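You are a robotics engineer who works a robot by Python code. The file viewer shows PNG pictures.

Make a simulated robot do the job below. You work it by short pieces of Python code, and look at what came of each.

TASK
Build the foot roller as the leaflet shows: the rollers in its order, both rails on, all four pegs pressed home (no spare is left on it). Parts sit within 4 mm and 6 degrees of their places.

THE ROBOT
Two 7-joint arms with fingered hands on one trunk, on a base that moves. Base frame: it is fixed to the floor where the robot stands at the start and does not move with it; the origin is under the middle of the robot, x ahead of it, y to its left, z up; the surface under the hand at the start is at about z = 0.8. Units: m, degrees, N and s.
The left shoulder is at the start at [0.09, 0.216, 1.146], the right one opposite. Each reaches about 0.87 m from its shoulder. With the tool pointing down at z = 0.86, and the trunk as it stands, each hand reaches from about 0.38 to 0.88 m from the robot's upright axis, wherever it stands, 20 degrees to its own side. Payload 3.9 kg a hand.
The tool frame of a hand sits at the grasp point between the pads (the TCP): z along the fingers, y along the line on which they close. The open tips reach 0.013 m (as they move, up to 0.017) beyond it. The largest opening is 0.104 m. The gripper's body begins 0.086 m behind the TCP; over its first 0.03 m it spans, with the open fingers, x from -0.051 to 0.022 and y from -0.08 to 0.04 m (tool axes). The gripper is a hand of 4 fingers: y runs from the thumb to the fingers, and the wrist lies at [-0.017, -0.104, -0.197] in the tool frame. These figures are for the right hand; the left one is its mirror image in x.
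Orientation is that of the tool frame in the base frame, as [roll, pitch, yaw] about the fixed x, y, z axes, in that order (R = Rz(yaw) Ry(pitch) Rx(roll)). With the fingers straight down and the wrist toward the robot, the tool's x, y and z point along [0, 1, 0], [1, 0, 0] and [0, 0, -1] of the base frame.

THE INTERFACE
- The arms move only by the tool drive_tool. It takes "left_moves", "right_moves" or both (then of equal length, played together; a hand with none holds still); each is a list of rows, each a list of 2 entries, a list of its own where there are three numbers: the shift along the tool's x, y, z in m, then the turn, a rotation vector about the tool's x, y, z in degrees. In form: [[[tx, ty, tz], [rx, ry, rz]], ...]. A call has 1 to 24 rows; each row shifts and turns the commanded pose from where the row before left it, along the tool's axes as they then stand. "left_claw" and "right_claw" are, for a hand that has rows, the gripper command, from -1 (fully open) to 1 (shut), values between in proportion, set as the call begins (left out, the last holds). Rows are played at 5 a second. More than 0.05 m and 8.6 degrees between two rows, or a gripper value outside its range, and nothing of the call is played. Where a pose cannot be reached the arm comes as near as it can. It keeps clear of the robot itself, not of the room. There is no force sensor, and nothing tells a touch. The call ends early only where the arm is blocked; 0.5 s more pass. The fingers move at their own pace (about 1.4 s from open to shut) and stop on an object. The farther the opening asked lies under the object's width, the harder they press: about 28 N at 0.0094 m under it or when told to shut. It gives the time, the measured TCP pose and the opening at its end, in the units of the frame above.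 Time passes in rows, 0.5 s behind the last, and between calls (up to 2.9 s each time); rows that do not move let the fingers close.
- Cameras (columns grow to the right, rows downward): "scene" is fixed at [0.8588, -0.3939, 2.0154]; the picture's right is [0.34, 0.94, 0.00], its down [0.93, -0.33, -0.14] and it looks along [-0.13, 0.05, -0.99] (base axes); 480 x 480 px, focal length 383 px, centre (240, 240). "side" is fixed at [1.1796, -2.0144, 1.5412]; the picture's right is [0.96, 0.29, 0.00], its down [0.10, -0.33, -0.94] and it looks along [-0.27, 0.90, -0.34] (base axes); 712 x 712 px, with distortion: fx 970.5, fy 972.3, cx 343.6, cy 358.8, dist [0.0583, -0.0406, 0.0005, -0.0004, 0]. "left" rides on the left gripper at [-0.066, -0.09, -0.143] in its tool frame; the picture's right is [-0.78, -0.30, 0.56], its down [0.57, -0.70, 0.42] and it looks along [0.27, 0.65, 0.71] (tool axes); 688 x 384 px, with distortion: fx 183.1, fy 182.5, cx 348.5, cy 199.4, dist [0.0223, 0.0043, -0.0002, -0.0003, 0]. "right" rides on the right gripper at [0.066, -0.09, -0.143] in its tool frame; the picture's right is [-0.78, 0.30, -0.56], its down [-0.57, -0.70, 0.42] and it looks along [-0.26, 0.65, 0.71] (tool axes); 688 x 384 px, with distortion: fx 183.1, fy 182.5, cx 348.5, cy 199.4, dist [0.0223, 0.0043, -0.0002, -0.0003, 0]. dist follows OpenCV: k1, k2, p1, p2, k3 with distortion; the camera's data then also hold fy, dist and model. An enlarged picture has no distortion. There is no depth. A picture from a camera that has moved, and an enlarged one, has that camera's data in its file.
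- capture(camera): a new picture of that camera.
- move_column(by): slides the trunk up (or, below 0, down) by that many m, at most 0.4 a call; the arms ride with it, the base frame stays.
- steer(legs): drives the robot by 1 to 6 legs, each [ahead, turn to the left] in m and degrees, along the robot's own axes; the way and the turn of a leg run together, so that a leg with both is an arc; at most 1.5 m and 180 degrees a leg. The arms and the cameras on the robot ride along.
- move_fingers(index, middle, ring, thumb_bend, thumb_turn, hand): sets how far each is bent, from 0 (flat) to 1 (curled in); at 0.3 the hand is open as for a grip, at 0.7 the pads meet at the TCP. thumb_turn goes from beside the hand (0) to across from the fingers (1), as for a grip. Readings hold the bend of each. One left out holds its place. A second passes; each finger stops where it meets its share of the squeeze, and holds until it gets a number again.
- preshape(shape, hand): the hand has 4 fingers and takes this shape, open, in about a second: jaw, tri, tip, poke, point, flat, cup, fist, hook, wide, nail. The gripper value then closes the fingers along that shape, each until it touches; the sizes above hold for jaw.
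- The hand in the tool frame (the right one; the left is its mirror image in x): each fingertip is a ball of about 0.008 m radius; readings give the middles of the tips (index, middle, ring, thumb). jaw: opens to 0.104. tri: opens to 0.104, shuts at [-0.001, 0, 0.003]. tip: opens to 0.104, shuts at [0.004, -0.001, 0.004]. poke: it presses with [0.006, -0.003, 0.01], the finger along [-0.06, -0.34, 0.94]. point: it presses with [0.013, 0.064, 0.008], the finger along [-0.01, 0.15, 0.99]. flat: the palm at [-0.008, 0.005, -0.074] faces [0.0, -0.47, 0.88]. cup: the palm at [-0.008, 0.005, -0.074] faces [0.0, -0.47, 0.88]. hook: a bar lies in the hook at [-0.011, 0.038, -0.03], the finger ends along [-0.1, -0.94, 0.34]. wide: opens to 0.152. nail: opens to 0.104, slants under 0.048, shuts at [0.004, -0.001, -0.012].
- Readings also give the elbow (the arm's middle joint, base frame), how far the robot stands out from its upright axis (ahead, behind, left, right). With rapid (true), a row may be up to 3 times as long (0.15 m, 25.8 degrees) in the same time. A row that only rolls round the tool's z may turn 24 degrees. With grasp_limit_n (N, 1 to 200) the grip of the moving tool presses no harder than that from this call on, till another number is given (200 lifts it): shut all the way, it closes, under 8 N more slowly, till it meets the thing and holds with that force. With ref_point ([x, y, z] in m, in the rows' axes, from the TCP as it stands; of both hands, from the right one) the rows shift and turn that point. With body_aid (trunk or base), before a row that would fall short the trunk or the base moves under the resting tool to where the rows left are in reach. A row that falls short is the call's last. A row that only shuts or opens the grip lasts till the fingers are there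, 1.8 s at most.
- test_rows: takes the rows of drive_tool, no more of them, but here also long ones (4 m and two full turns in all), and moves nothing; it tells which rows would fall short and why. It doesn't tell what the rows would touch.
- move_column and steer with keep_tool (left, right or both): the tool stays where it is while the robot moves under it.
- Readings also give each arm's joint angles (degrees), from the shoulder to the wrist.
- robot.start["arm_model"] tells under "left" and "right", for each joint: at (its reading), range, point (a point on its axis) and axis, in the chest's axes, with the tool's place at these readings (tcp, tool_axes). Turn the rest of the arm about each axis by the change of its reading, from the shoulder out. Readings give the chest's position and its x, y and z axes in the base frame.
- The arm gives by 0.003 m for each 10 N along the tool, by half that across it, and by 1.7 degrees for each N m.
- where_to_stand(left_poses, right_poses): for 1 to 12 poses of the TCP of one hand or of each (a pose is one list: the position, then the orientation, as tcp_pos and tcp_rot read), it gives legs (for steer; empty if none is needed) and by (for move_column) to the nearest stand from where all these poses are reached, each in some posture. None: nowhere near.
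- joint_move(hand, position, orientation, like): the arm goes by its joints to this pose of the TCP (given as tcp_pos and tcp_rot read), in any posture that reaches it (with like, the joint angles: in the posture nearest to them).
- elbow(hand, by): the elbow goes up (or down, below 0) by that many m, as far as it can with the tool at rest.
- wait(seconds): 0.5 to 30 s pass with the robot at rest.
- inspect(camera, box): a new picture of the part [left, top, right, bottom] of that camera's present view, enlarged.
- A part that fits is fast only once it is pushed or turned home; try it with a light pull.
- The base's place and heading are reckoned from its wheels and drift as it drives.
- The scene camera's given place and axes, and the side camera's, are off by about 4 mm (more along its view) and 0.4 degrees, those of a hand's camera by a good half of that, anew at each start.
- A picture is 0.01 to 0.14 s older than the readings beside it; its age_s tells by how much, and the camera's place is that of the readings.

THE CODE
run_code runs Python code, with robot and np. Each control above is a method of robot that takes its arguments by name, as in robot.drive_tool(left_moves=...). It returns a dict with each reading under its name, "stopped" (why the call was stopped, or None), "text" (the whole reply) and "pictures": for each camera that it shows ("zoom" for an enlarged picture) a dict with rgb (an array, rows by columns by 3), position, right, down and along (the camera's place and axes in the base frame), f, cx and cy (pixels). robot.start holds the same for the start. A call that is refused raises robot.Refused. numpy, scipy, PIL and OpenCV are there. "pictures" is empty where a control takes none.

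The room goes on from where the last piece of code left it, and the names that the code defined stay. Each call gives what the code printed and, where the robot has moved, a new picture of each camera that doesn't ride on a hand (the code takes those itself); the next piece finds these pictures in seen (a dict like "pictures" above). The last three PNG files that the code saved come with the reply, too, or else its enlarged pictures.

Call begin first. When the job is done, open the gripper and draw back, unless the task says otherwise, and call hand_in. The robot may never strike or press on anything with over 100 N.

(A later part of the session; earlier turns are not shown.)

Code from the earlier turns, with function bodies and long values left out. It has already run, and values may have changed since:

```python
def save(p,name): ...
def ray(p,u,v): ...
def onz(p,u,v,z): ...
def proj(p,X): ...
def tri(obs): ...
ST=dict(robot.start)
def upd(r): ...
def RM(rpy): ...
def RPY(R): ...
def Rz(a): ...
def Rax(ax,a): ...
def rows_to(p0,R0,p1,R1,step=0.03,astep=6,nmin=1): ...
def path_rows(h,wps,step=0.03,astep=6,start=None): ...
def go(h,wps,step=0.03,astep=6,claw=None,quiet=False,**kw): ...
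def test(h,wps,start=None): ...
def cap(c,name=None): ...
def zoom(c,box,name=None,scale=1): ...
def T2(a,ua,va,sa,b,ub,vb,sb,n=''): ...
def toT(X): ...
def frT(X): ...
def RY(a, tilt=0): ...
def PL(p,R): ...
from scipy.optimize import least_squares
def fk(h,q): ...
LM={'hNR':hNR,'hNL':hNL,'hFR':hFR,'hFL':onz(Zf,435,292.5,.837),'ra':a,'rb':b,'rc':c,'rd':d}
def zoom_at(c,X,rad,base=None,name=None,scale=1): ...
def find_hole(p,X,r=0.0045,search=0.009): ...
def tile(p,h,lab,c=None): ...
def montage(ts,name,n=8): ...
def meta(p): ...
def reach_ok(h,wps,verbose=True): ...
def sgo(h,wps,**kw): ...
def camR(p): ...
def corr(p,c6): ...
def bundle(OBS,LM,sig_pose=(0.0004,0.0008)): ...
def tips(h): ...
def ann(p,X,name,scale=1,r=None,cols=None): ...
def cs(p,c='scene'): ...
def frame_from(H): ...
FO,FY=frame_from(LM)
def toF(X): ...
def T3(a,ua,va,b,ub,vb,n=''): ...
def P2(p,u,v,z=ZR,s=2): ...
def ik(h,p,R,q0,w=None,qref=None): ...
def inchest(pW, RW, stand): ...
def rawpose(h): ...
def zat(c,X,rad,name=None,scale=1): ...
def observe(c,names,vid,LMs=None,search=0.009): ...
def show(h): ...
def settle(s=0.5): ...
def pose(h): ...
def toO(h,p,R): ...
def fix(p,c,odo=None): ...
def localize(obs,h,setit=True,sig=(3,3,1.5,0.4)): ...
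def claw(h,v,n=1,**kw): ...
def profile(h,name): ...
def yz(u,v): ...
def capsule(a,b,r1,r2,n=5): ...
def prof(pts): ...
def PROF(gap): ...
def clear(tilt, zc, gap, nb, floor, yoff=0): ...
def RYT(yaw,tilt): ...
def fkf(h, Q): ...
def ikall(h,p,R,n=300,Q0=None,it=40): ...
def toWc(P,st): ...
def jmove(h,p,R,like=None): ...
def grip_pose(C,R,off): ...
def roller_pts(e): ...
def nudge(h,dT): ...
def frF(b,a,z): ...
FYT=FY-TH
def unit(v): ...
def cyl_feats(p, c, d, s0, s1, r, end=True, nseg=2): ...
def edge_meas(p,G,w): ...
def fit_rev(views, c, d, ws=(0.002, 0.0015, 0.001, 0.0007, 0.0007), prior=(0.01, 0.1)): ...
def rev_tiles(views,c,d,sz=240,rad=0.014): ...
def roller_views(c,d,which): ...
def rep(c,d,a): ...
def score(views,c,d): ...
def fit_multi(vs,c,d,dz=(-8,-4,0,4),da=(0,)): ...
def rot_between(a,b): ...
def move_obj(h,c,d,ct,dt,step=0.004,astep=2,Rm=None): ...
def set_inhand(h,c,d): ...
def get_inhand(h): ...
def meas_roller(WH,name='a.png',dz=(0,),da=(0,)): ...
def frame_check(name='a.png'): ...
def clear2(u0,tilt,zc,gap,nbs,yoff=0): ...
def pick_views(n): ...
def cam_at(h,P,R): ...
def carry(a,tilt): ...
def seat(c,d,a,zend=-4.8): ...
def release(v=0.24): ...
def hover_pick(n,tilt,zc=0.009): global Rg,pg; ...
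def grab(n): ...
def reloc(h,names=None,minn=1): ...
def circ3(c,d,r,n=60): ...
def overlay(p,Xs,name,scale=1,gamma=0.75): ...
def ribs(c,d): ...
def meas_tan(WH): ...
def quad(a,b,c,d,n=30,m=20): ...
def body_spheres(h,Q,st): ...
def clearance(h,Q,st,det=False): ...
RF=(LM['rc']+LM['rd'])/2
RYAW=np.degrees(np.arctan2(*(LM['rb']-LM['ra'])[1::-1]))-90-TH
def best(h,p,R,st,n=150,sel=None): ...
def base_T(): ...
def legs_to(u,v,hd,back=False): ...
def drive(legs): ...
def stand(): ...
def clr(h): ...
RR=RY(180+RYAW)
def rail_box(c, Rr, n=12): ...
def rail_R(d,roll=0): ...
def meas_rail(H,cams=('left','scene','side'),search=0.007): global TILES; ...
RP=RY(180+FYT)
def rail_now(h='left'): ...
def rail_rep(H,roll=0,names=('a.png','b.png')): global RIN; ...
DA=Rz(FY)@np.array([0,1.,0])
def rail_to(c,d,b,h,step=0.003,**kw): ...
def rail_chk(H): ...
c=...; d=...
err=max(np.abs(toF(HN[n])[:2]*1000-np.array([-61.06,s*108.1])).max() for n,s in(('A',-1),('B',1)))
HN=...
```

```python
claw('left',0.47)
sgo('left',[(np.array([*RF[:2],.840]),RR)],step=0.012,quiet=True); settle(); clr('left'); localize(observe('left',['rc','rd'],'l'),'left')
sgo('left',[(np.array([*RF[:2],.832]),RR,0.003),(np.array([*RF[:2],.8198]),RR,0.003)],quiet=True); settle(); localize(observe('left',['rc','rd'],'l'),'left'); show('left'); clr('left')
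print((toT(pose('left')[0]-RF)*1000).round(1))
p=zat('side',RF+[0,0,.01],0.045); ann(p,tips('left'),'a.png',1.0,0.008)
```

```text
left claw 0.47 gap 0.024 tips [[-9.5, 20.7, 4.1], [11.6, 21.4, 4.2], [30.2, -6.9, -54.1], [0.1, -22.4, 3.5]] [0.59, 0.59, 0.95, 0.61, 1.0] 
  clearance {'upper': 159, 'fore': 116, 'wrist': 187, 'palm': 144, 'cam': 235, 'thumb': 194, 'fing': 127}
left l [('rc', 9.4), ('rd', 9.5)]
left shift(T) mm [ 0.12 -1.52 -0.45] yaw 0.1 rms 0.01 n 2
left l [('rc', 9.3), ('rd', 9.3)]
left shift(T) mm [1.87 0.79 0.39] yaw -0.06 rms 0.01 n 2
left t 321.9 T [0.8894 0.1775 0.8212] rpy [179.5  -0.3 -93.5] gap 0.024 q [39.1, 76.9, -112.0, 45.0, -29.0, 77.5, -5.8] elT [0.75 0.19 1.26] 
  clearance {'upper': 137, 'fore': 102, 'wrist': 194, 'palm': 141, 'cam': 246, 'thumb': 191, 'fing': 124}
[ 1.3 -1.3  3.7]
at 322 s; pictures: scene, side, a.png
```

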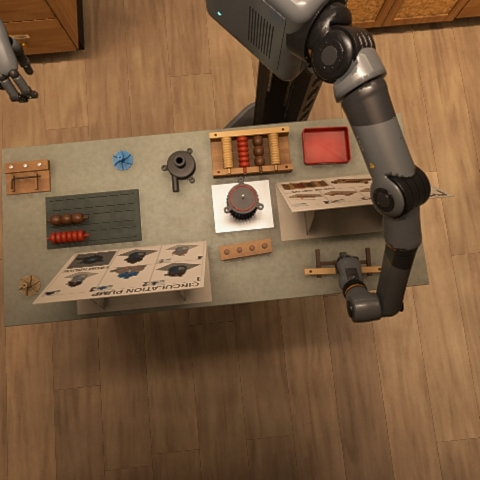

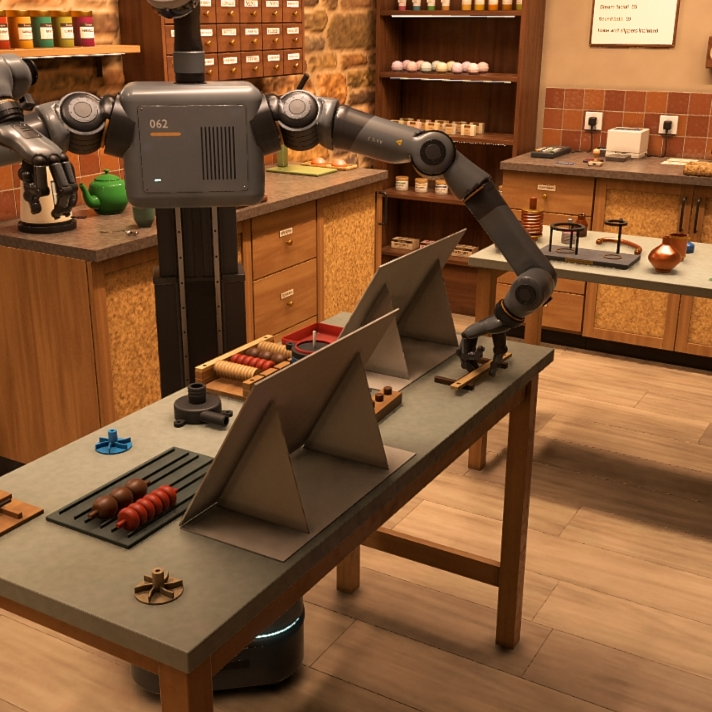

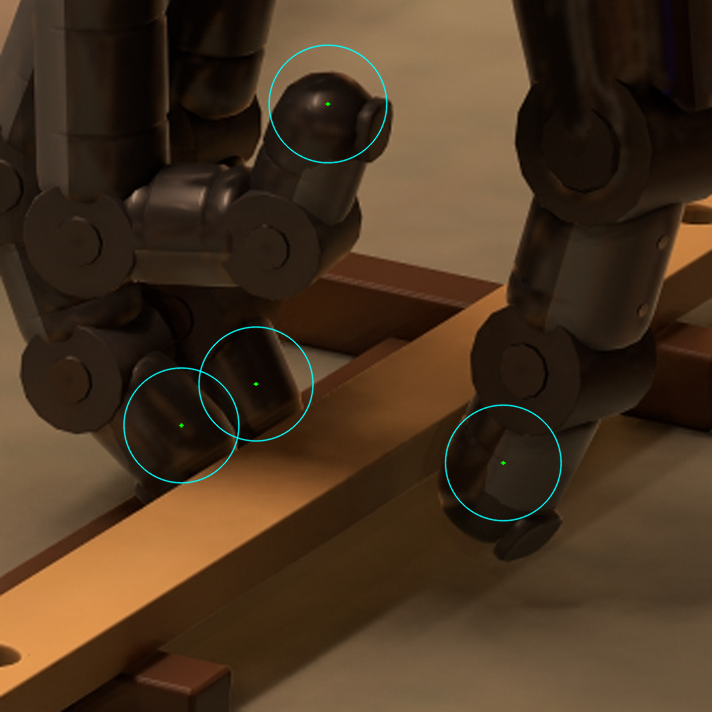

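```python
P,R=pose('left'); sgo('left',[(P+frT([-.0012,.001,-.0013]),None)],quiet=True); settle(); localize(observe('left',['rc','rd'],'l'),'left'); print((toT(pose('left')[0]-RF)*1000).round(1))
claw('left',1,grasp_limit_n=8); settle()
P,R=pose('left'); sgo('left',[(P+[0,0,.025],None)],step=0.004,quiet=True); settle(); show('left')
H=meas_rail({'A':LM['rc']+[0,0,.025],'B':LM['rd']+[0,0,.025]},('scene','side')); c,d=rail_rep(H,names=('a.png',None))
zat('side',RF+[0,0,.03],0.06,'b.png',1.0);
```

```text
left l [('rc', 9.5), ('rd', 9.6)]
left shift(T) mm [-1.36  0.17 -1.12] yaw 0.09 rms 0.01 n 2
[0. 0. 0.]
left claw 1 gap 0.0139 tips [[-8.7, 14.9, 4.5], [10.7, 14.0, 4.0], [29.8, -6.9, -57.8], [0.3, -15.3, 2.8]] [0.65, 0.65, 0.98, 0.64, 1.0] 
left t 327.0 T [0.8874 0.1802 0.8436] rpy [179.7  -0.3 -93.4] gap 0.0138 q [41.7, 81.8, -111.6, 50.9, -31.7, 77.6, -4.1] elT [0.76 0.2  1.28] 
scene sc [('A', 9.5), ('B', 9.5)]
side si [('A', 9.0), ('B', 8.9)]
rail fit max res 0.02 n 4
F {'A': array([396.6 , 152.6 ,   3.29]), 'B': array([410.74, 368.32,   0.98])} in hand {'A': array([109.9,  -0.8,  -0.6]), 'B': array([-106.3,   -3.7,    0.5])} gap 0.0138
at 327 s; pictures: scene, side, a.png, b.png
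```

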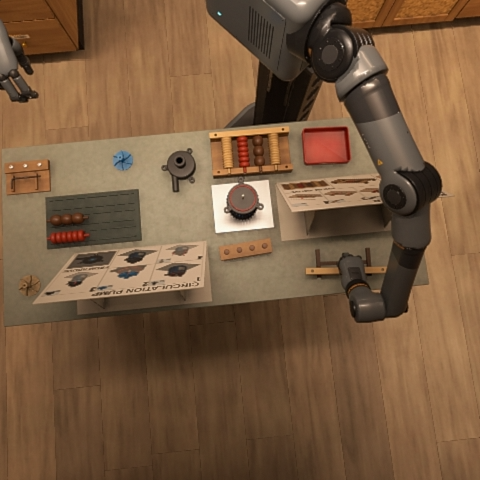

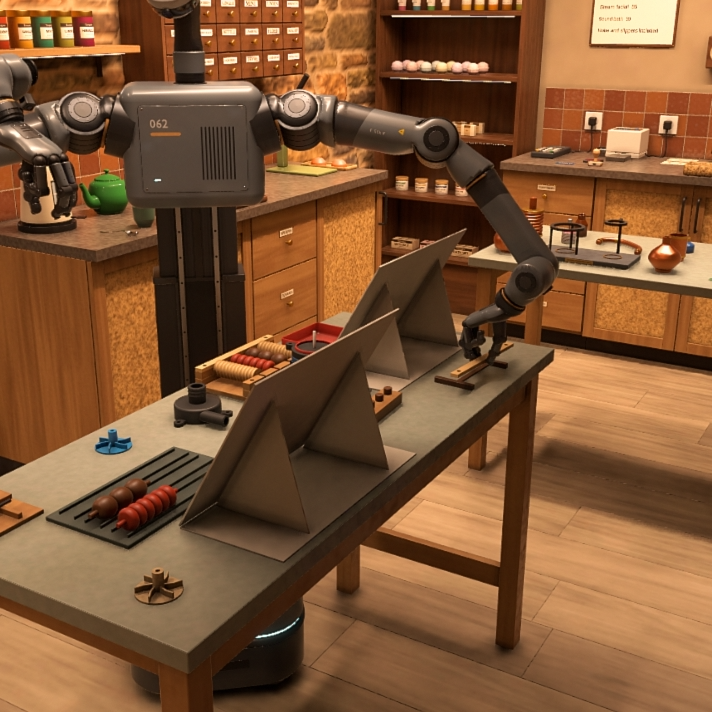

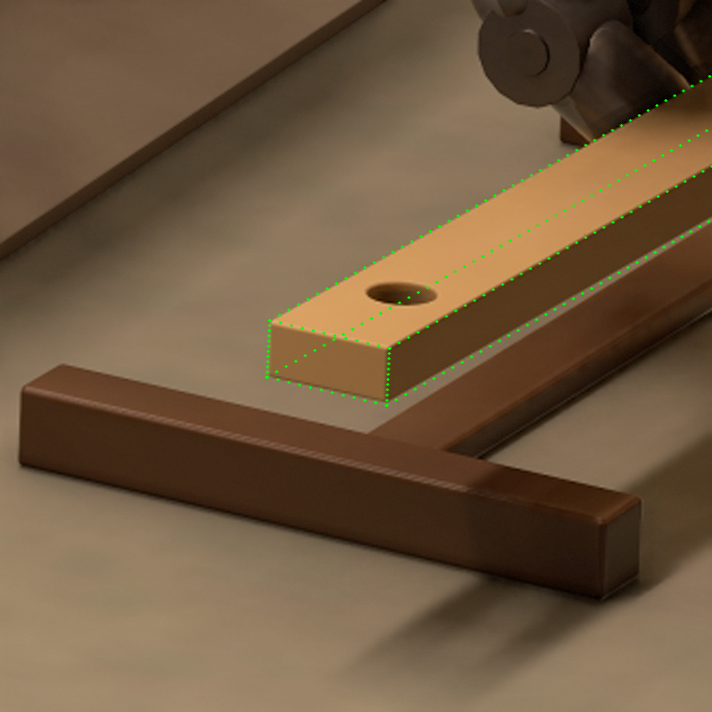

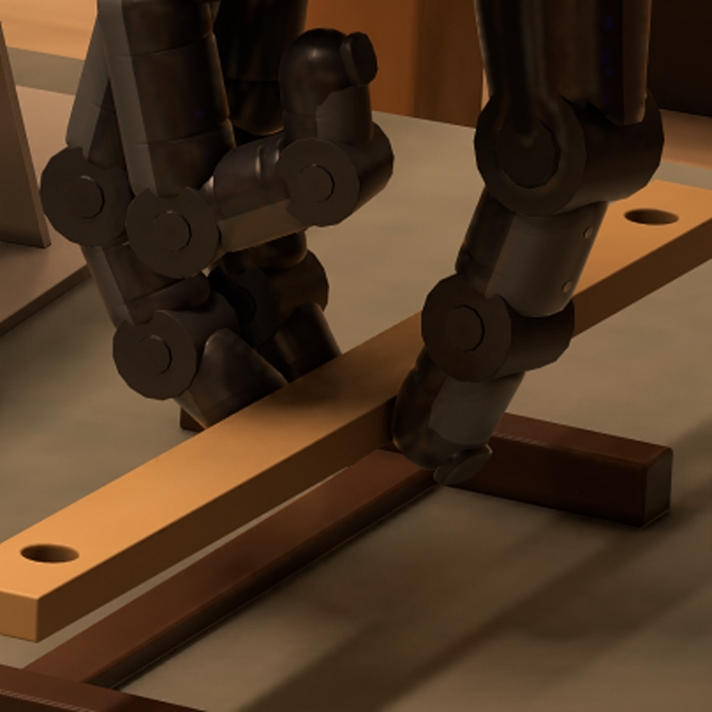

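```python
sgo('left',[(frT([.88,.18,.95]),RR,0.015),(frT([.87,.17,1.06]),RR,0.02),(frT([.86,.15,1.14]),RYT(180+RYAW,-5),0.02),(frT([.82,-.05,1.16]),RYT(180,-5),0.02)]); clr('left')
drive([[-0.2,0]])
sgo('left',[(frT([.56,-.05,1.14]),RYT(180,-5),0.02),(frT([.49,-.08,1.02]),RP,0.02)]); clr('left')
R0f=RY(FYT)
for p,t in (([.49,-.06,1.0],0),([.49,-.06,1.0],-15),([.49,-.0,1.0],-20)):
    w=[(frT(p),RYT(135,t/2),0.02),(frT(p),RYT(90,t),0.02),(frT(p),RYT(45,t/2),0.02),(frT([.53,-.08,1.0]),R0f,0.02)]
    ok=reach_ok('left',w+[(frF(61,0,8),R0f)]); print(p,t,ok)
    if ok: break
```

```text
left t 334.1 T [ 0.819  -0.0518  1.1602] rpy [-174.5    0.1  -89.9] gap 0.0122 q [75.3, 103.5, -86.6, 94.9, -49.1, 95.8, 52.9] elT [0.73 0.23 1.41] 
  err [-0.0014 -0.0015  0.0002] [-0.0272 -0.5092  0.0687]
  clearance {'upper': 269, 'fore': 281, 'wrist': 231, 'palm': 173, 'cam': 267, 'thumb': 185, 'fing': 126}
[-0.2, 0] [  0.129   0.156 -49.431] None
left t 340.5 T [ 0.4894 -0.0811  1.0194] rpy [-179.7    0.3  -90.3] gap 0.0129 q [70.5, 67.6, -89.4, 100.0, -52.7, 66.7, 79.3] elT [0.65 0.22 1.33] 
  err [-0.0009 -0.0009 -0.0006] [ 0.2134 -0.3667  0.1356]
  clearance {'upper': 214, 'fore': 170, 'wrist': 172, 'palm': 185, 'cam': 160, 'thumb': 166, 'fing': 183}
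[0.49, -0.06, 1.0] 0 True
at 341 s; pictures: scene, side
```

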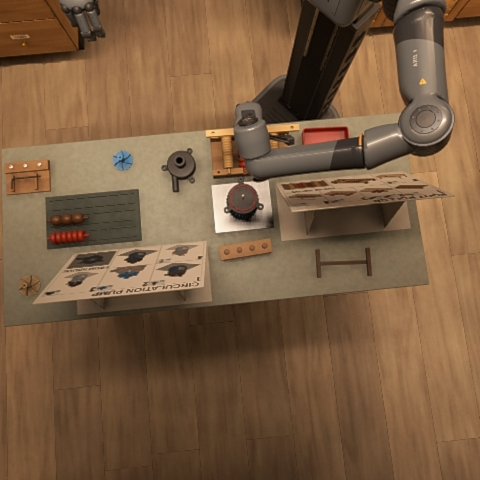

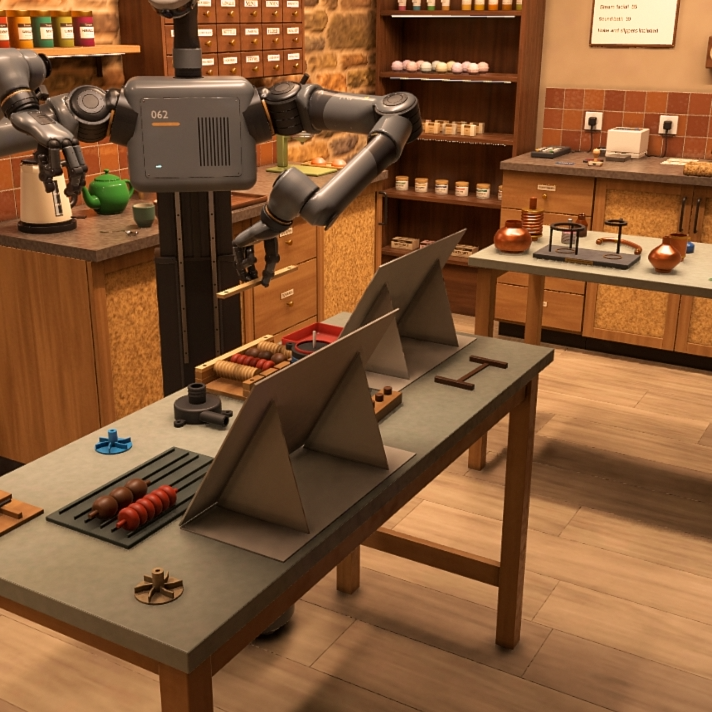

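```python
for y in (150,120,90,60,30,0):
    r=sgo('left',[(frT([.49,-.06,1.01]),RY(y+FYT),0.02)],astep=4,quiet=True); show('left'); clr('left')
    if clearance('left',np.array(ST['left_joint angles']),stand())[0]<0.07: break
settle(); cap('left','a.png');
```

```text
left t 342.5 T [ 0.4903 -0.0594  1.0086] rpy [ 179.9   -0.2 -120.9] gap 0.0124 q [73.0, 61.1, -91.4, 96.0, -57.9, 81.7, 58.2] elT [0.65 0.19 1.32] 
  clearance {'upper': 210, 'fore': 178, 'wrist': 192, 'palm': 183, 'cam': 141, 'thumb': 158, 'fing': 187}
left t 344.5 T [ 0.4895 -0.0608  1.0104] rpy [-179.9   -0.3 -150.4] gap 0.0123 q [77.2, 53.2, -92.9, 93.4, -66.0, 93.5, 39.8] elT [0.64 0.15 1.33] 
  clearance {'upper': 215, 'fore': 204, 'wrist': 206, 'palm': 189, 'cam': 170, 'thumb': 162, 'fing': 183}
left t 346.7 T [ 0.4894 -0.0595  1.01  ] rpy [179.9   0.  179.7] gap 0.0123 q [81.3, 47.5, -95.7, 95.4, -77.2, 99.7, 21.1] elT [0.62 0.11 1.34] 
  clearance {'upper': 232, 'fore': 229, 'wrist': 217, 'palm': 192, 'cam': 204, 'thumb': 170, 'fing': 173}
left t 348.6 T [ 0.4912 -0.0599  1.0082] rpy [179.8   0.2 149.7] gap 0.0123 q [85.8, 45.3, -98.3, 102.6, -89.6, 101.4, 2.7] elT [0.62 0.1  1.35] 
  clearance {'upper': 250, 'fore': 248, 'wrist': 230, 'palm': 193, 'cam': 235, 'thumb': 181, 'fing': 160}
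left t 350.7 T [ 0.4905 -0.0593  1.0112] rpy [-180.    -0.1  119.6] gap 0.0123 q [90.5, 46.7, -101.3, 113.4, -102.6, 98.1, -15.7] elT [0.62 0.1  1.38] 
  clearance {'upper': 272, 'fore': 269, 'wrist': 242, 'palm': 194, 'cam': 259, 'thumb': 194, 'fing': 151}
left t 352.5 T [ 0.4883 -0.0596  1.009 ] rpy [-179.8   -0.1   89.6] gap 0.0123 q [94.9, 50.9, -105.7, 124.8, -116.9, 89.8, -33.7] elT [0.62 0.12 1.4 ] 
  clearance {'upper': 294, 'fore': 283, 'wrist': 247, 'palm': 191, 'cam': 280, 'thumb': 201, 'fing': 143}
at 353 s; pictures: scene, side, a.png
```

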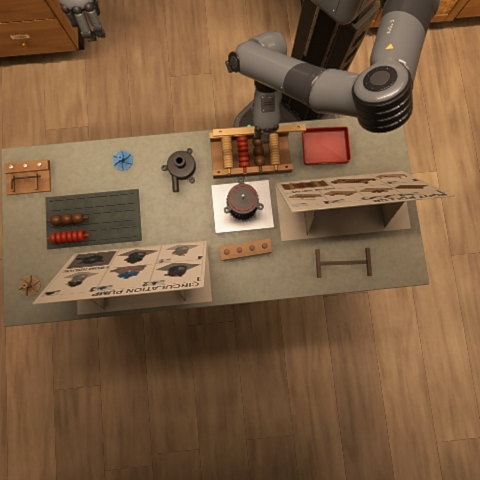

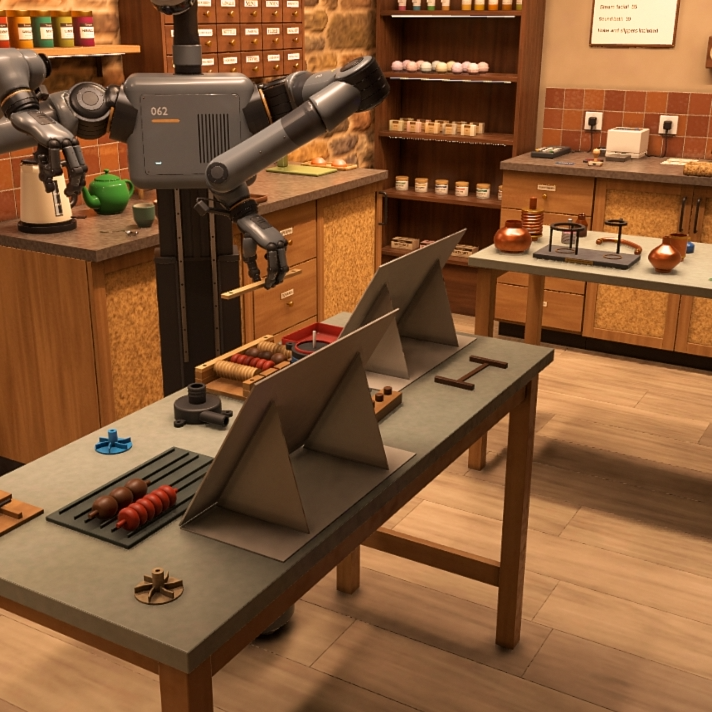

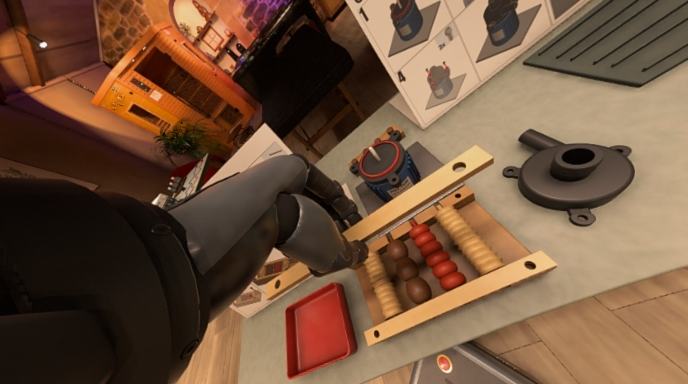

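```python
VISH=['nR','nL','hFR','hFL']
localize(observe('left',VISH,'l',search=0.015),'left',sig=(10,10,2,1))
sgo('left',[(frF(55,2,110),R0f,0.015)],quiet=True); settle(); reloc('left',VISH); show('left'); clr('left')
sgo('left',[(frF(60,2,50),R0f,0.01)],quiet=True); settle(); reloc('left',VISH); show('left'); clr('left')
H=meas_rail(rail_now()); c,d=rail_rep(H,names=('a.png',None))
zat('scene',frF(80,-10,50),0.06,'b.png',1.6); zat('side',frF(70,-10,50),0.07,'c.png',1.1);
```

```text
left l [('nR', 9.4), ('nL', 9.4), ('hFR', 9.0)]
left shift(T) mm [ 2.47 -1.95  1.02] yaw 0.06 rms 0.03 n 3
left l [('nR', 9.2), ('hFR', 8.9), ('hFL', 8.8)]
left shift(T) mm [-2.44 -0.11  0.63] yaw -0.08 rms 0.05 n 3
left t 355.2 T [ 0.5373 -0.0776  0.9535] rpy [179.8   0.2  89.3] gap 0.0128 q [89.3, 50.1, -110.3, 115.2, -124.9, 82.1, -37.7] elT [0.63 0.12 1.37] 
  clearance {'upper': 266, 'fore': 235, 'wrist': 172, 'palm': 117, 'cam': 207, 'thumb': 124, 'fing': 73}
left l [('nR', 9.5), ('hFR', 9.0), ('hFL', 9.0)]
left shift(T) mm [ 0.5  -0.21 -1.78] yaw -0.05 rms 0.06 n 3
left t 357.6 T [ 0.5435 -0.0775  0.8874] rpy [-179.8    0.2   89.4] gap 0.0128 q [82.4, 44.5, -112.4, 106.8, -129.8, 78.2, -36.1] elT [0.62 0.11 1.33] 
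  clearance {'upper': 227, 'fore': 184, 'wrist': 117, 'palm': 60, 'cam': 154, 'thumb': 81, 'fing': 17}
left le [('A', 9.2), ('B', 9.3)]
scene sc [('A', 9.5), ('B', 9.5)]
side si [('B', 8.9)]
rail fit max res 0.12 n 5
F {'A': array([ 58.21, 108.63,  44.25]), 'B': array([  59.84, -107.49,   49.9 ])} in hand {'A': array([106.7,  -1.8,   1.3]), 'B': array([-109.4,    0.3,   -3.7])} gap 0.0128
at 358 s; pictures: scene, side, a.png, b.png, c.png
```

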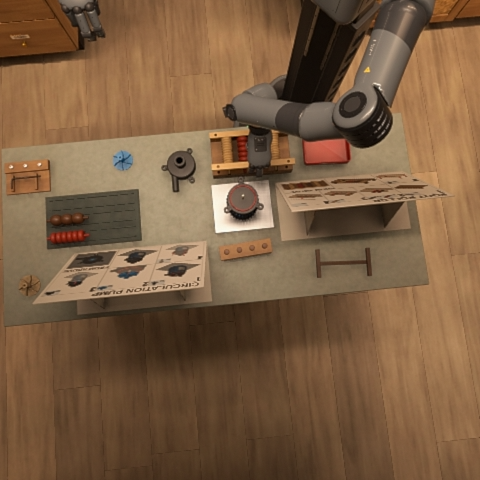

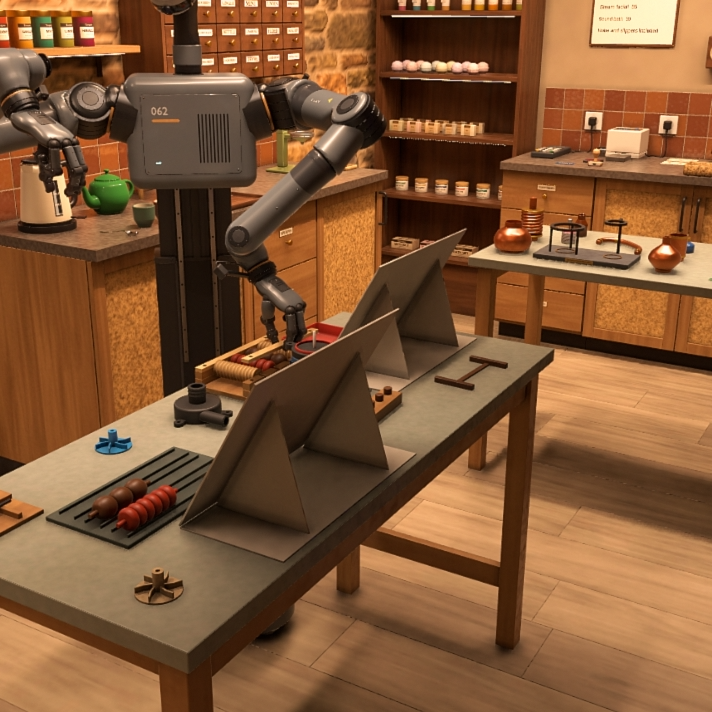

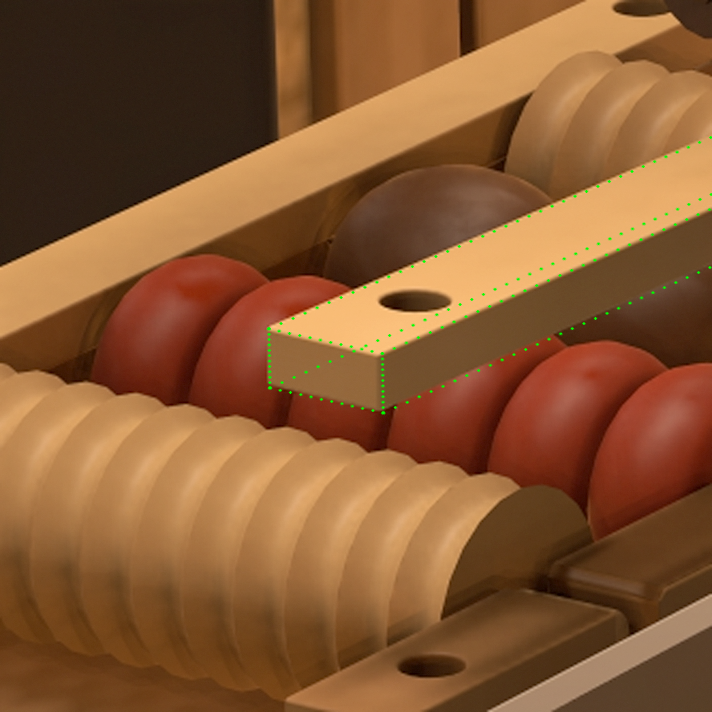

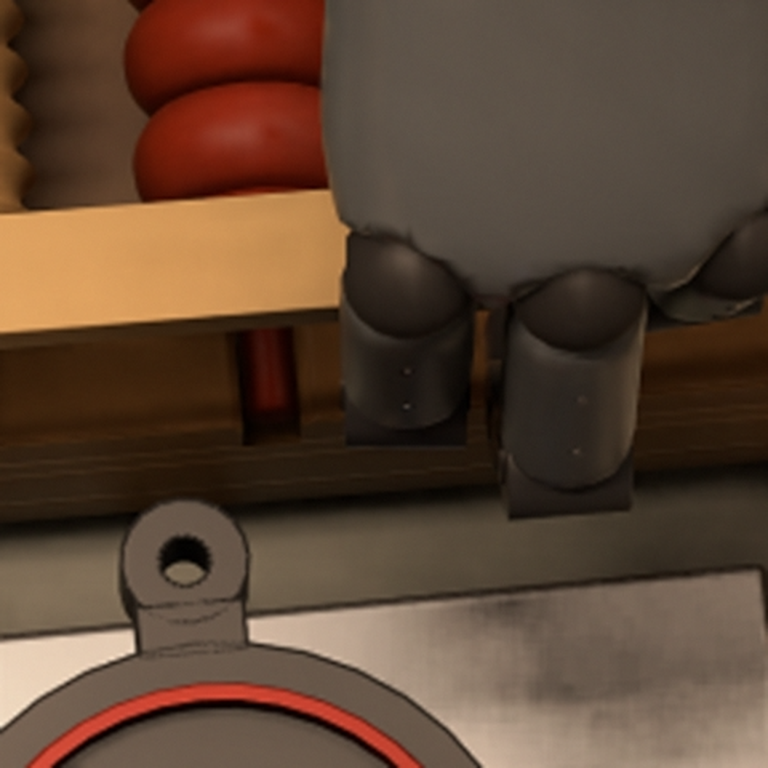

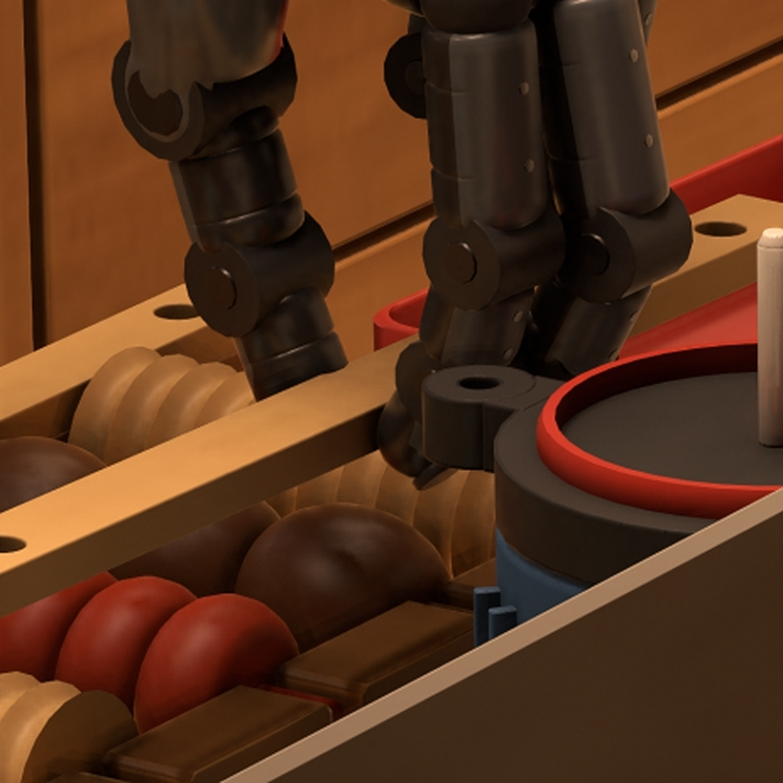

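```python
VISH=['nR','nL']; CAMS_R=('left','scene','side')
c,d=rail_to(c,d,61.06,15,names=(None,None))
c,d=rail_to(c,d,61.06,3.5,step=0.002,names=(None,None)); clr('left')
zat('side',frF(70,-40,10),0.075,'c.png',1.1);
```

```text
left l []
left le [('A', 9.0), ('B', 9.3)]
scene sc [('A', 9.4), ('B', 9.4)]
side si [('B', 9.2)]
rail fit max res 1.28 n 5
F {'A': array([ 64.08, 108.18,  20.44]), 'B': array([  58.63, -107.91,   22.81])} in hand {'A': array([110.3,   0. ,   4.3]), 'B': array([-105.7,   -3.5,   -3.3])} gap 0.0131
left l []
left le [('A', 9.6), ('B', 8.7)]
scene sc [('A', 9.6), ('B', 9.3)]
side si [('B', 10.1)]
rail fit max res 0.74 n 5
F {'A': array([ 58.11, 107.58,  19.82]), 'B': array([  64.03, -108.23,    8.96])} in hand {'A': array([108.3,  -1.7,  -1.4]), 'B': array([-107.8,    1. ,    2.3])} gap 0.0143
  clearance {'upper': 208, 'fore': 157, 'wrist': 93, 'palm': 35, 'cam': 131, 'thumb': 70, 'fing': 12}
at 362 s; pictures: scene, side, c.png
```

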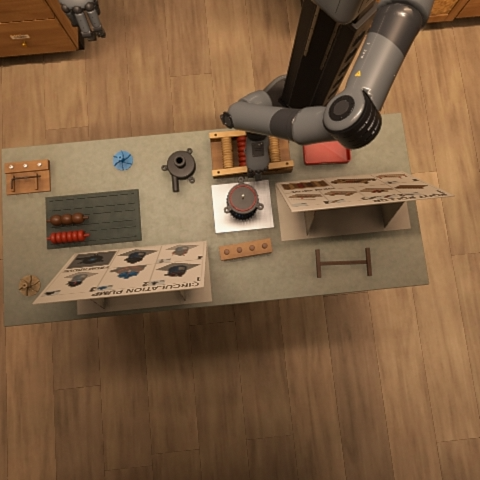

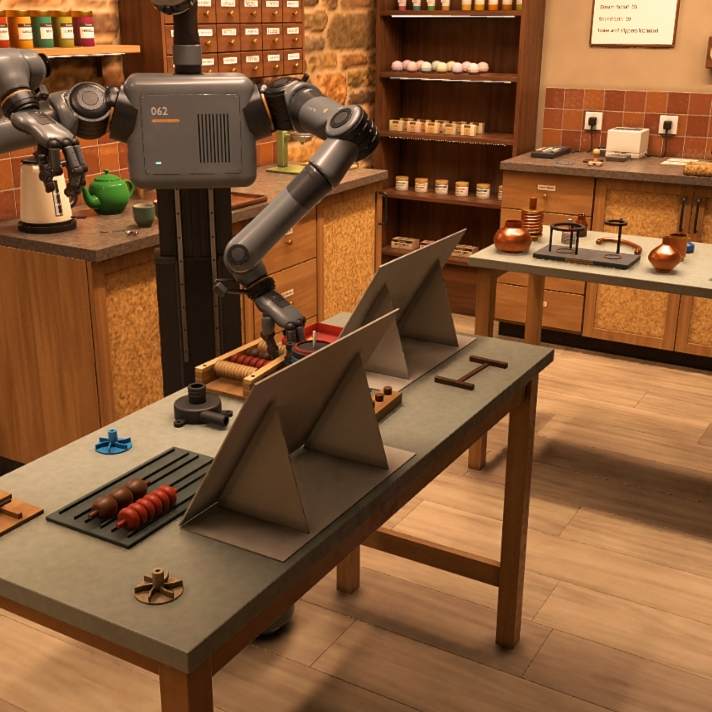

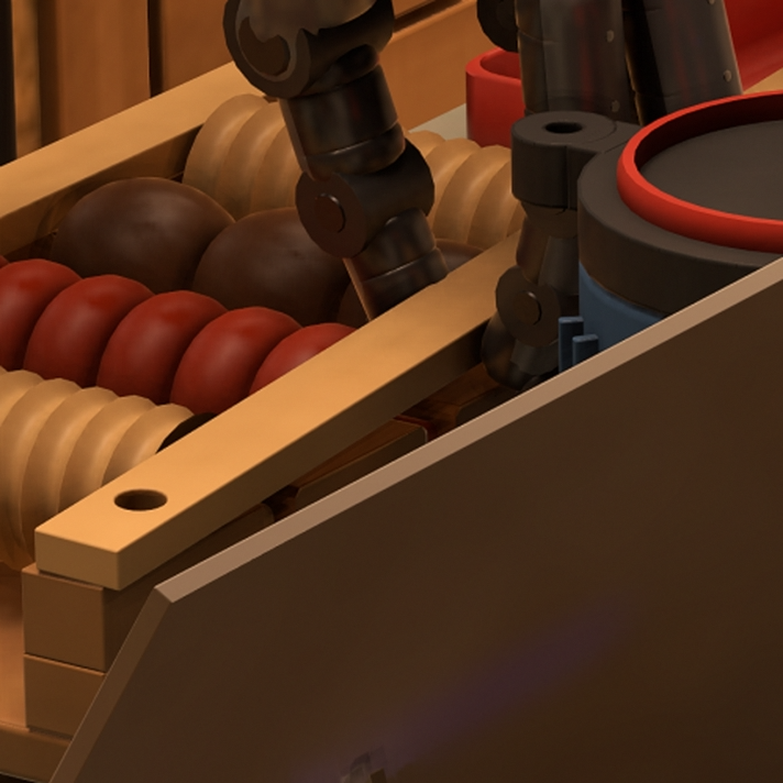

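```python
P,R=pose('left'); sgo('left',[(P+[0,0,.012],None)],step=0.003,quiet=True); settle(); show('left')
cap('left','a.png'); Zq=zat('scene',frT([.5,-.307,.81]),0.06,'b.png',1.6); Sq=zat('side',frT([.5,-.307,.81]),0.07,'c.png',1.2)
```

```text
left t 363.9 T [ 0.546  -0.0798  0.8666] rpy [-179.7   -2.    90.5] gap 0.0124 q [79.9, 41.5, -112.5, 101.6, -129.0, 77.9, -37.5] elT [0.62 0.1  1.31]
at 364 s; pictures: scene, side, a.png, b.png, c.png
```

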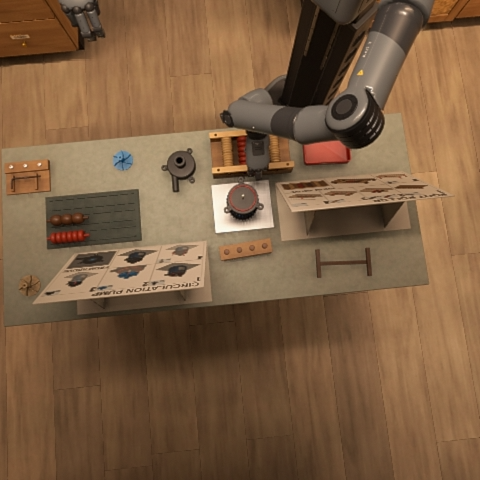

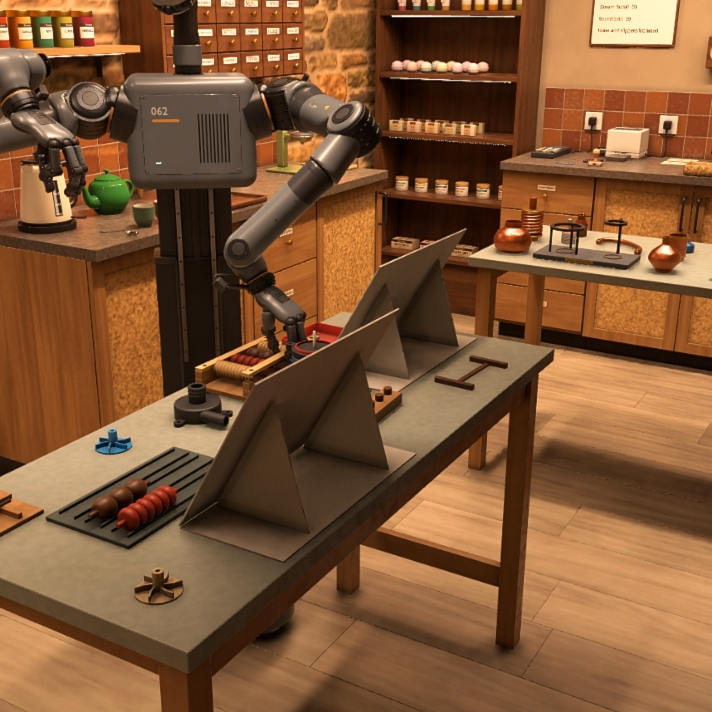

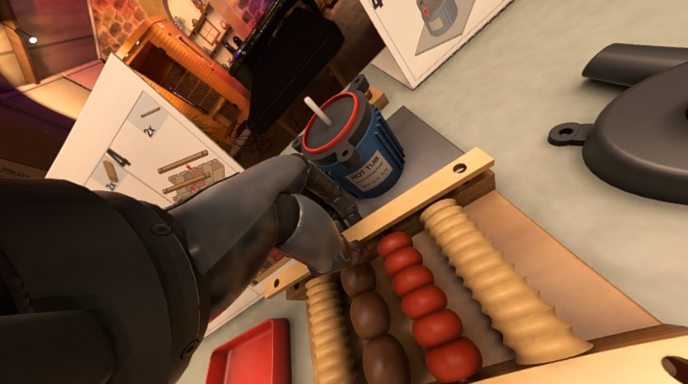

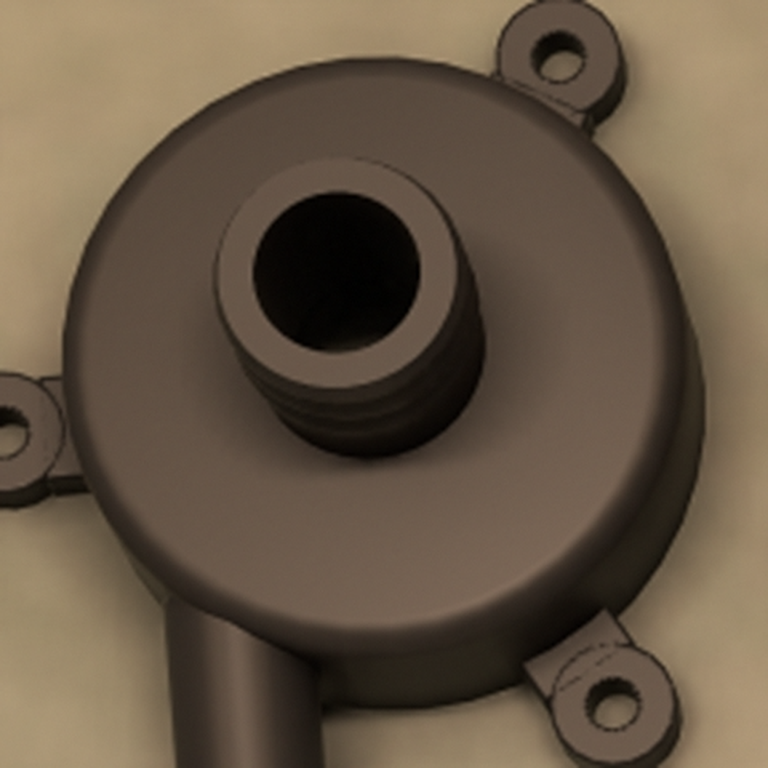

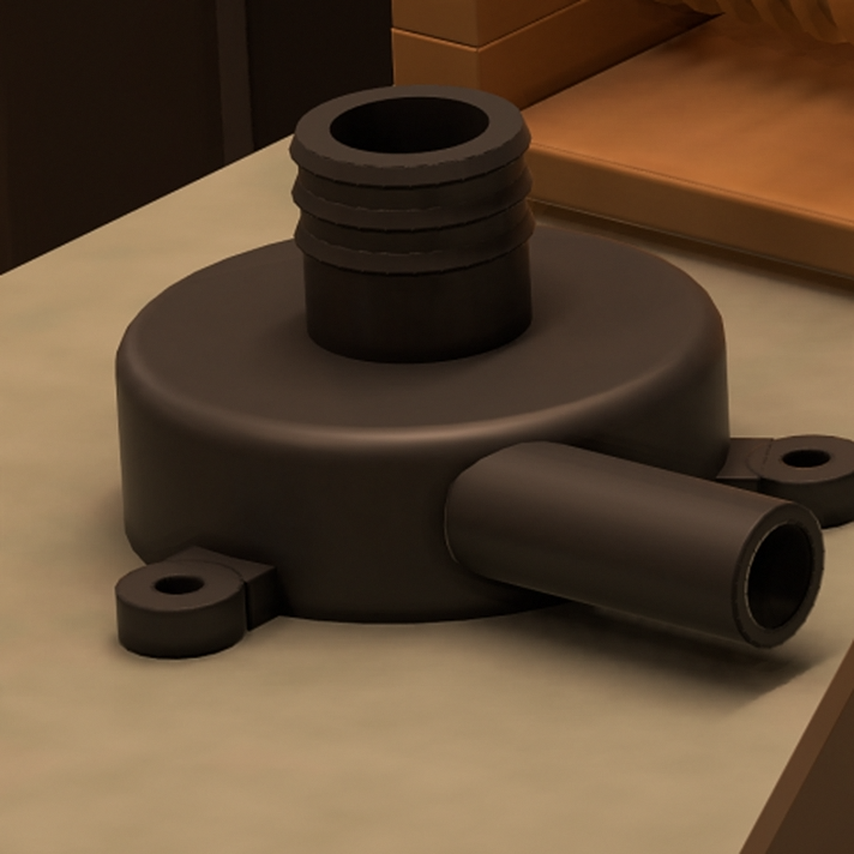

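```python
def meas_far(H,name=None):
    ob=observe('scene',['A','B'],'sc',H,0.007)+observe('side',['B'],'si',H,0.007)
    assert len(ob)==3
    x=np.concatenate([H['A'],H['B']]); pic=zat('side',H['B']+DA*.04,0.055)
    def groups(x):
        A,B=x[:3],x[3:]; d=unit(A-B); Rr=rail_R(d); return [(B+Rr[:,0]*.009+np.linspace(s,s+.01,8)[:,None]*d,np.tile(Rr[:,2],(8,1)),'side') for s in np.arange(-.016,.08,.011)]
    def solve(x,M):
        def res(y):
            r=[]
            for o in ob:
                X=y[:3] if o['lm']=='A' else y[3:6]; p=fix(o['p'],o['cam']); r+=list((proj(p,X)[0]-o['uv'])/p['f']*np.linalg.norm(X-p['position'])*1000)
            r.append((np.linalg.norm(y[:3]-y[3:6])-.2162)*300)
            if M:
                for g,m in zip(groups(y[:6]),M):
                    if m is not None: r.append((proj(pic,g[0]).mean(0)-m[0])@m[1]/m[2]+y[6]*1000)
            return np.array(r+list((y[:6]-x)*10)+[y[6]*30])
        s=least_squares(res,np.append(x,0),x_scale=.001,loss='soft_l1',f_scale=.15); return s.x[:6],s
    x,s=solve(x,None)
    for w in(.003,.0015,.0008): x,s=solve(x,edge_meas(pic,groups(x),w))
    print('res',s.fun[:-7].round(2),'edge off',round(s.x[6]*1000,2))
    H={'A':x[:3],'B':x[3:]}
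    if name: overlay(pic,[rail_box((H['A']+H['B'])/2,rail_R(unit(H['A']-H['B'])))],name,1.2)
    return H
H=meas_far(rail_now(),'a.png'); c,d=rail_rep(H,names=(None,None))
```

```text
scene sc [('A', 9.5), ('B', 9.4)]
side si [('B', 9.6)]
res [ 0.   -0.   -0.02 -0.03  0.03  0.01 -0.   -0.01 -0.   -0.   -0.    0.03 -0.   -0.   -0.   -0.  ] edge off -0.09
F {'A': array([ 62.44, 107.98,  28.66]), 'B': array([  60.67, -108.09,   21.24])} in hand {'A': array([108.4,   2.1,   0.2]), 'B': array([-107.8,   -3.3,    0.1])} gap 0.0124
at 364 s; pictures: a.png
```

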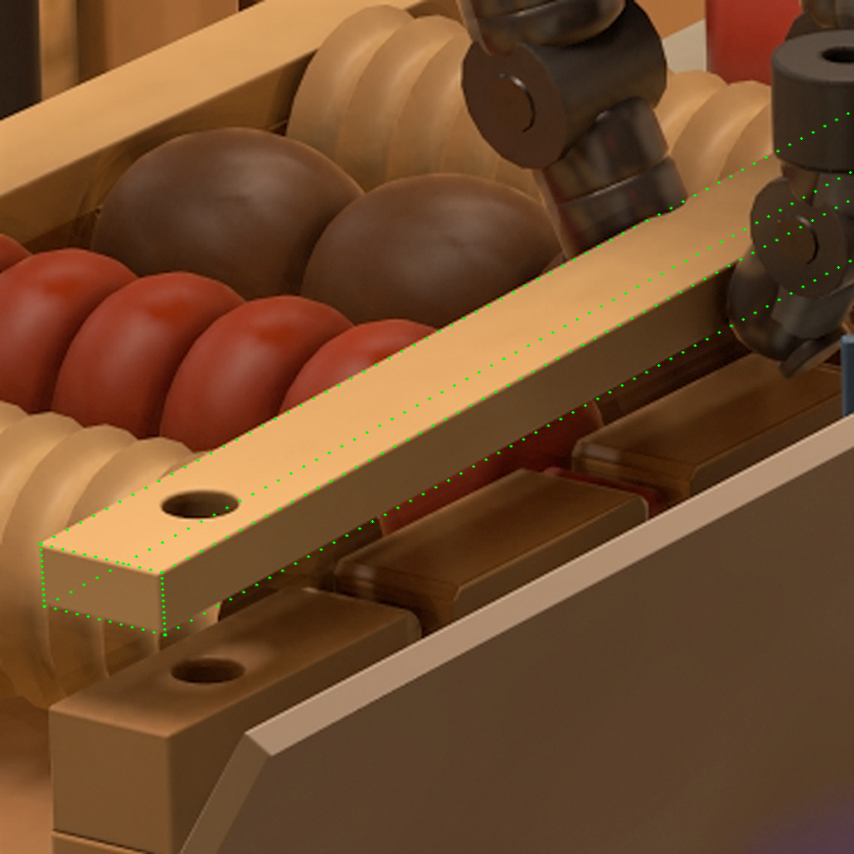

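```python
def far_to(c,d,b,h,step=0.002,name=None):
    move_obj('left',c,d,frF(b,0,8+h),DA,step=step,astep=0.7)
    H=meas_far(rail_now(),name); return rail_rep(H,names=(None,None))
c,d=far_to(c,d,62.5,15)
c,d=far_to(c,d,62.3,5,name='a.png')
```

```text
scene sc [('A', 9.5), ('B', 9.4)]
side si [('B', 9.2)]
res [-0.    0.   -0.02 -0.04  0.05  0.01  0.01 -0.02 -0.    0.01  0.01  0.01  0.01  0.01 -0.01 -0.01] edge off -0.12
F {'A': array([ 61.24, 108.17,  23.4 ]), 'B': array([  61.28, -108.05,   23.41])} in hand {'A': array([107.6,   0.3,  -0.6]), 'B': array([-108.6,   -4.8,   -0.6])} gap 0.0125
scene sc [('A', 9.4), ('B', 9.3)]
side si [('B', 9.4)]
res [-0.    0.   -0.   -0.01  0.01  0.    0.01 -0.02  0.    0.    0.    0.01  0.01  0.01  0.01 -0.02] edge off -0.2
F {'A': array([ 61.73, 108.52,  12.87]), 'B': array([  65.06, -107.69,   12.35])} in hand {'A': array([108. ,   1.1,  -1.1]), 'B': array([-108.2,   -0.7,   -0.6])} gap 0.0125
at 367 s; pictures: scene, side, a.png
```

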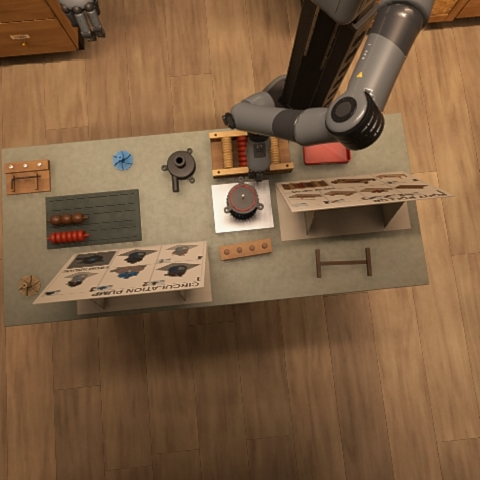

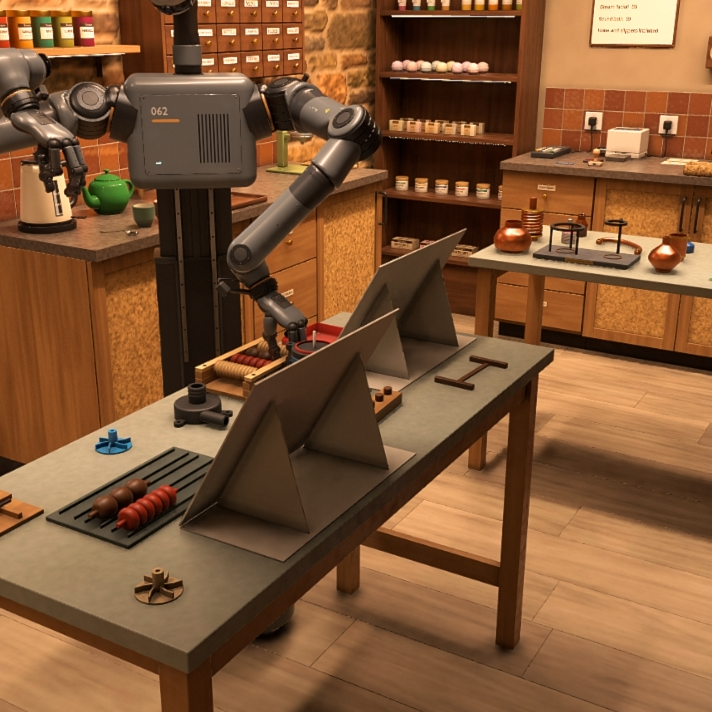

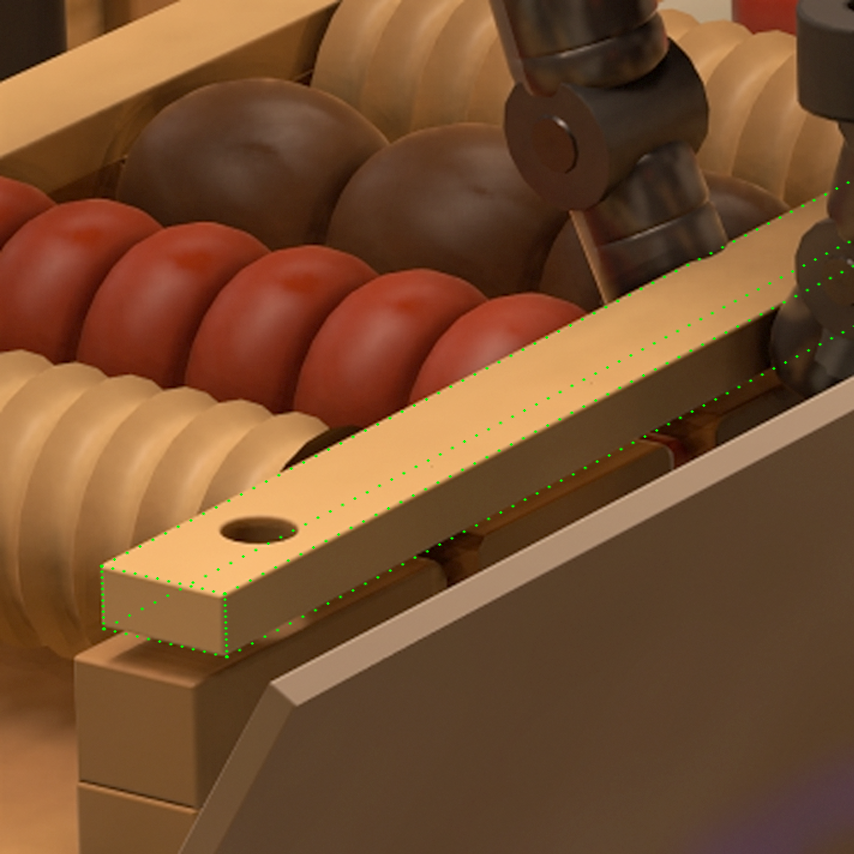

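```python
def far_err(): H=rail_now(); return max(np.abs(toF(H[n])[:2]*1000-np.array([61.06,s*108.1])).max() for n,s in(('A',1),('B',-1)))
c,d=far_to(c,d,61.3,1.5,step=0.001)
for i in range(5):
    c,d=far_to(c,d,61.06,-0.2 if i==0 else 0.0,step=0.0005,name='a.png')
    if far_err()<0.5 and max(toF(x)[2] for x in rail_now().values())<0.0086: break
```

```text
scene sc [('A', 9.4), ('B', 9.4)]
side si [('B', 9.4)]
res [-0.    0.   -0.01 -0.03  0.03  0.01  0.01  0.   -0.03 -0.    0.02  0.02  0.01 -0.02  0.   -0.  ] edge off -0.18
F {'A': array([ 61.54, 108.03,   9.65]), 'B': array([  61.06, -108.2 ,    9.12])} in hand {'A': array([109. ,  -0.5,  -0.5]), 'B': array([-107.3,   -2.4,   -0.7])} gap 0.0125
scene sc [('A', 9.4), ('B', 9.4)]
side si [('B', 9.4)]
res [-0.    0.   -0.01 -0.02  0.03  0.01  0.01 -0.01 -0.01  0.01  0.02  0.02 -0.01 -0.   -0.   -0.  ] edge off -0.18
F {'A': array([ 60.76, 107.81,   8.19]), 'B': array([  60.88, -108.42,    8.23])} in hand {'A': array([108.1,   0.3,   0.7]), 'B': array([-108.1,   -1. ,   -0.1])} gap 0.0129
at 370 s; pictures: scene, side, a.png
```

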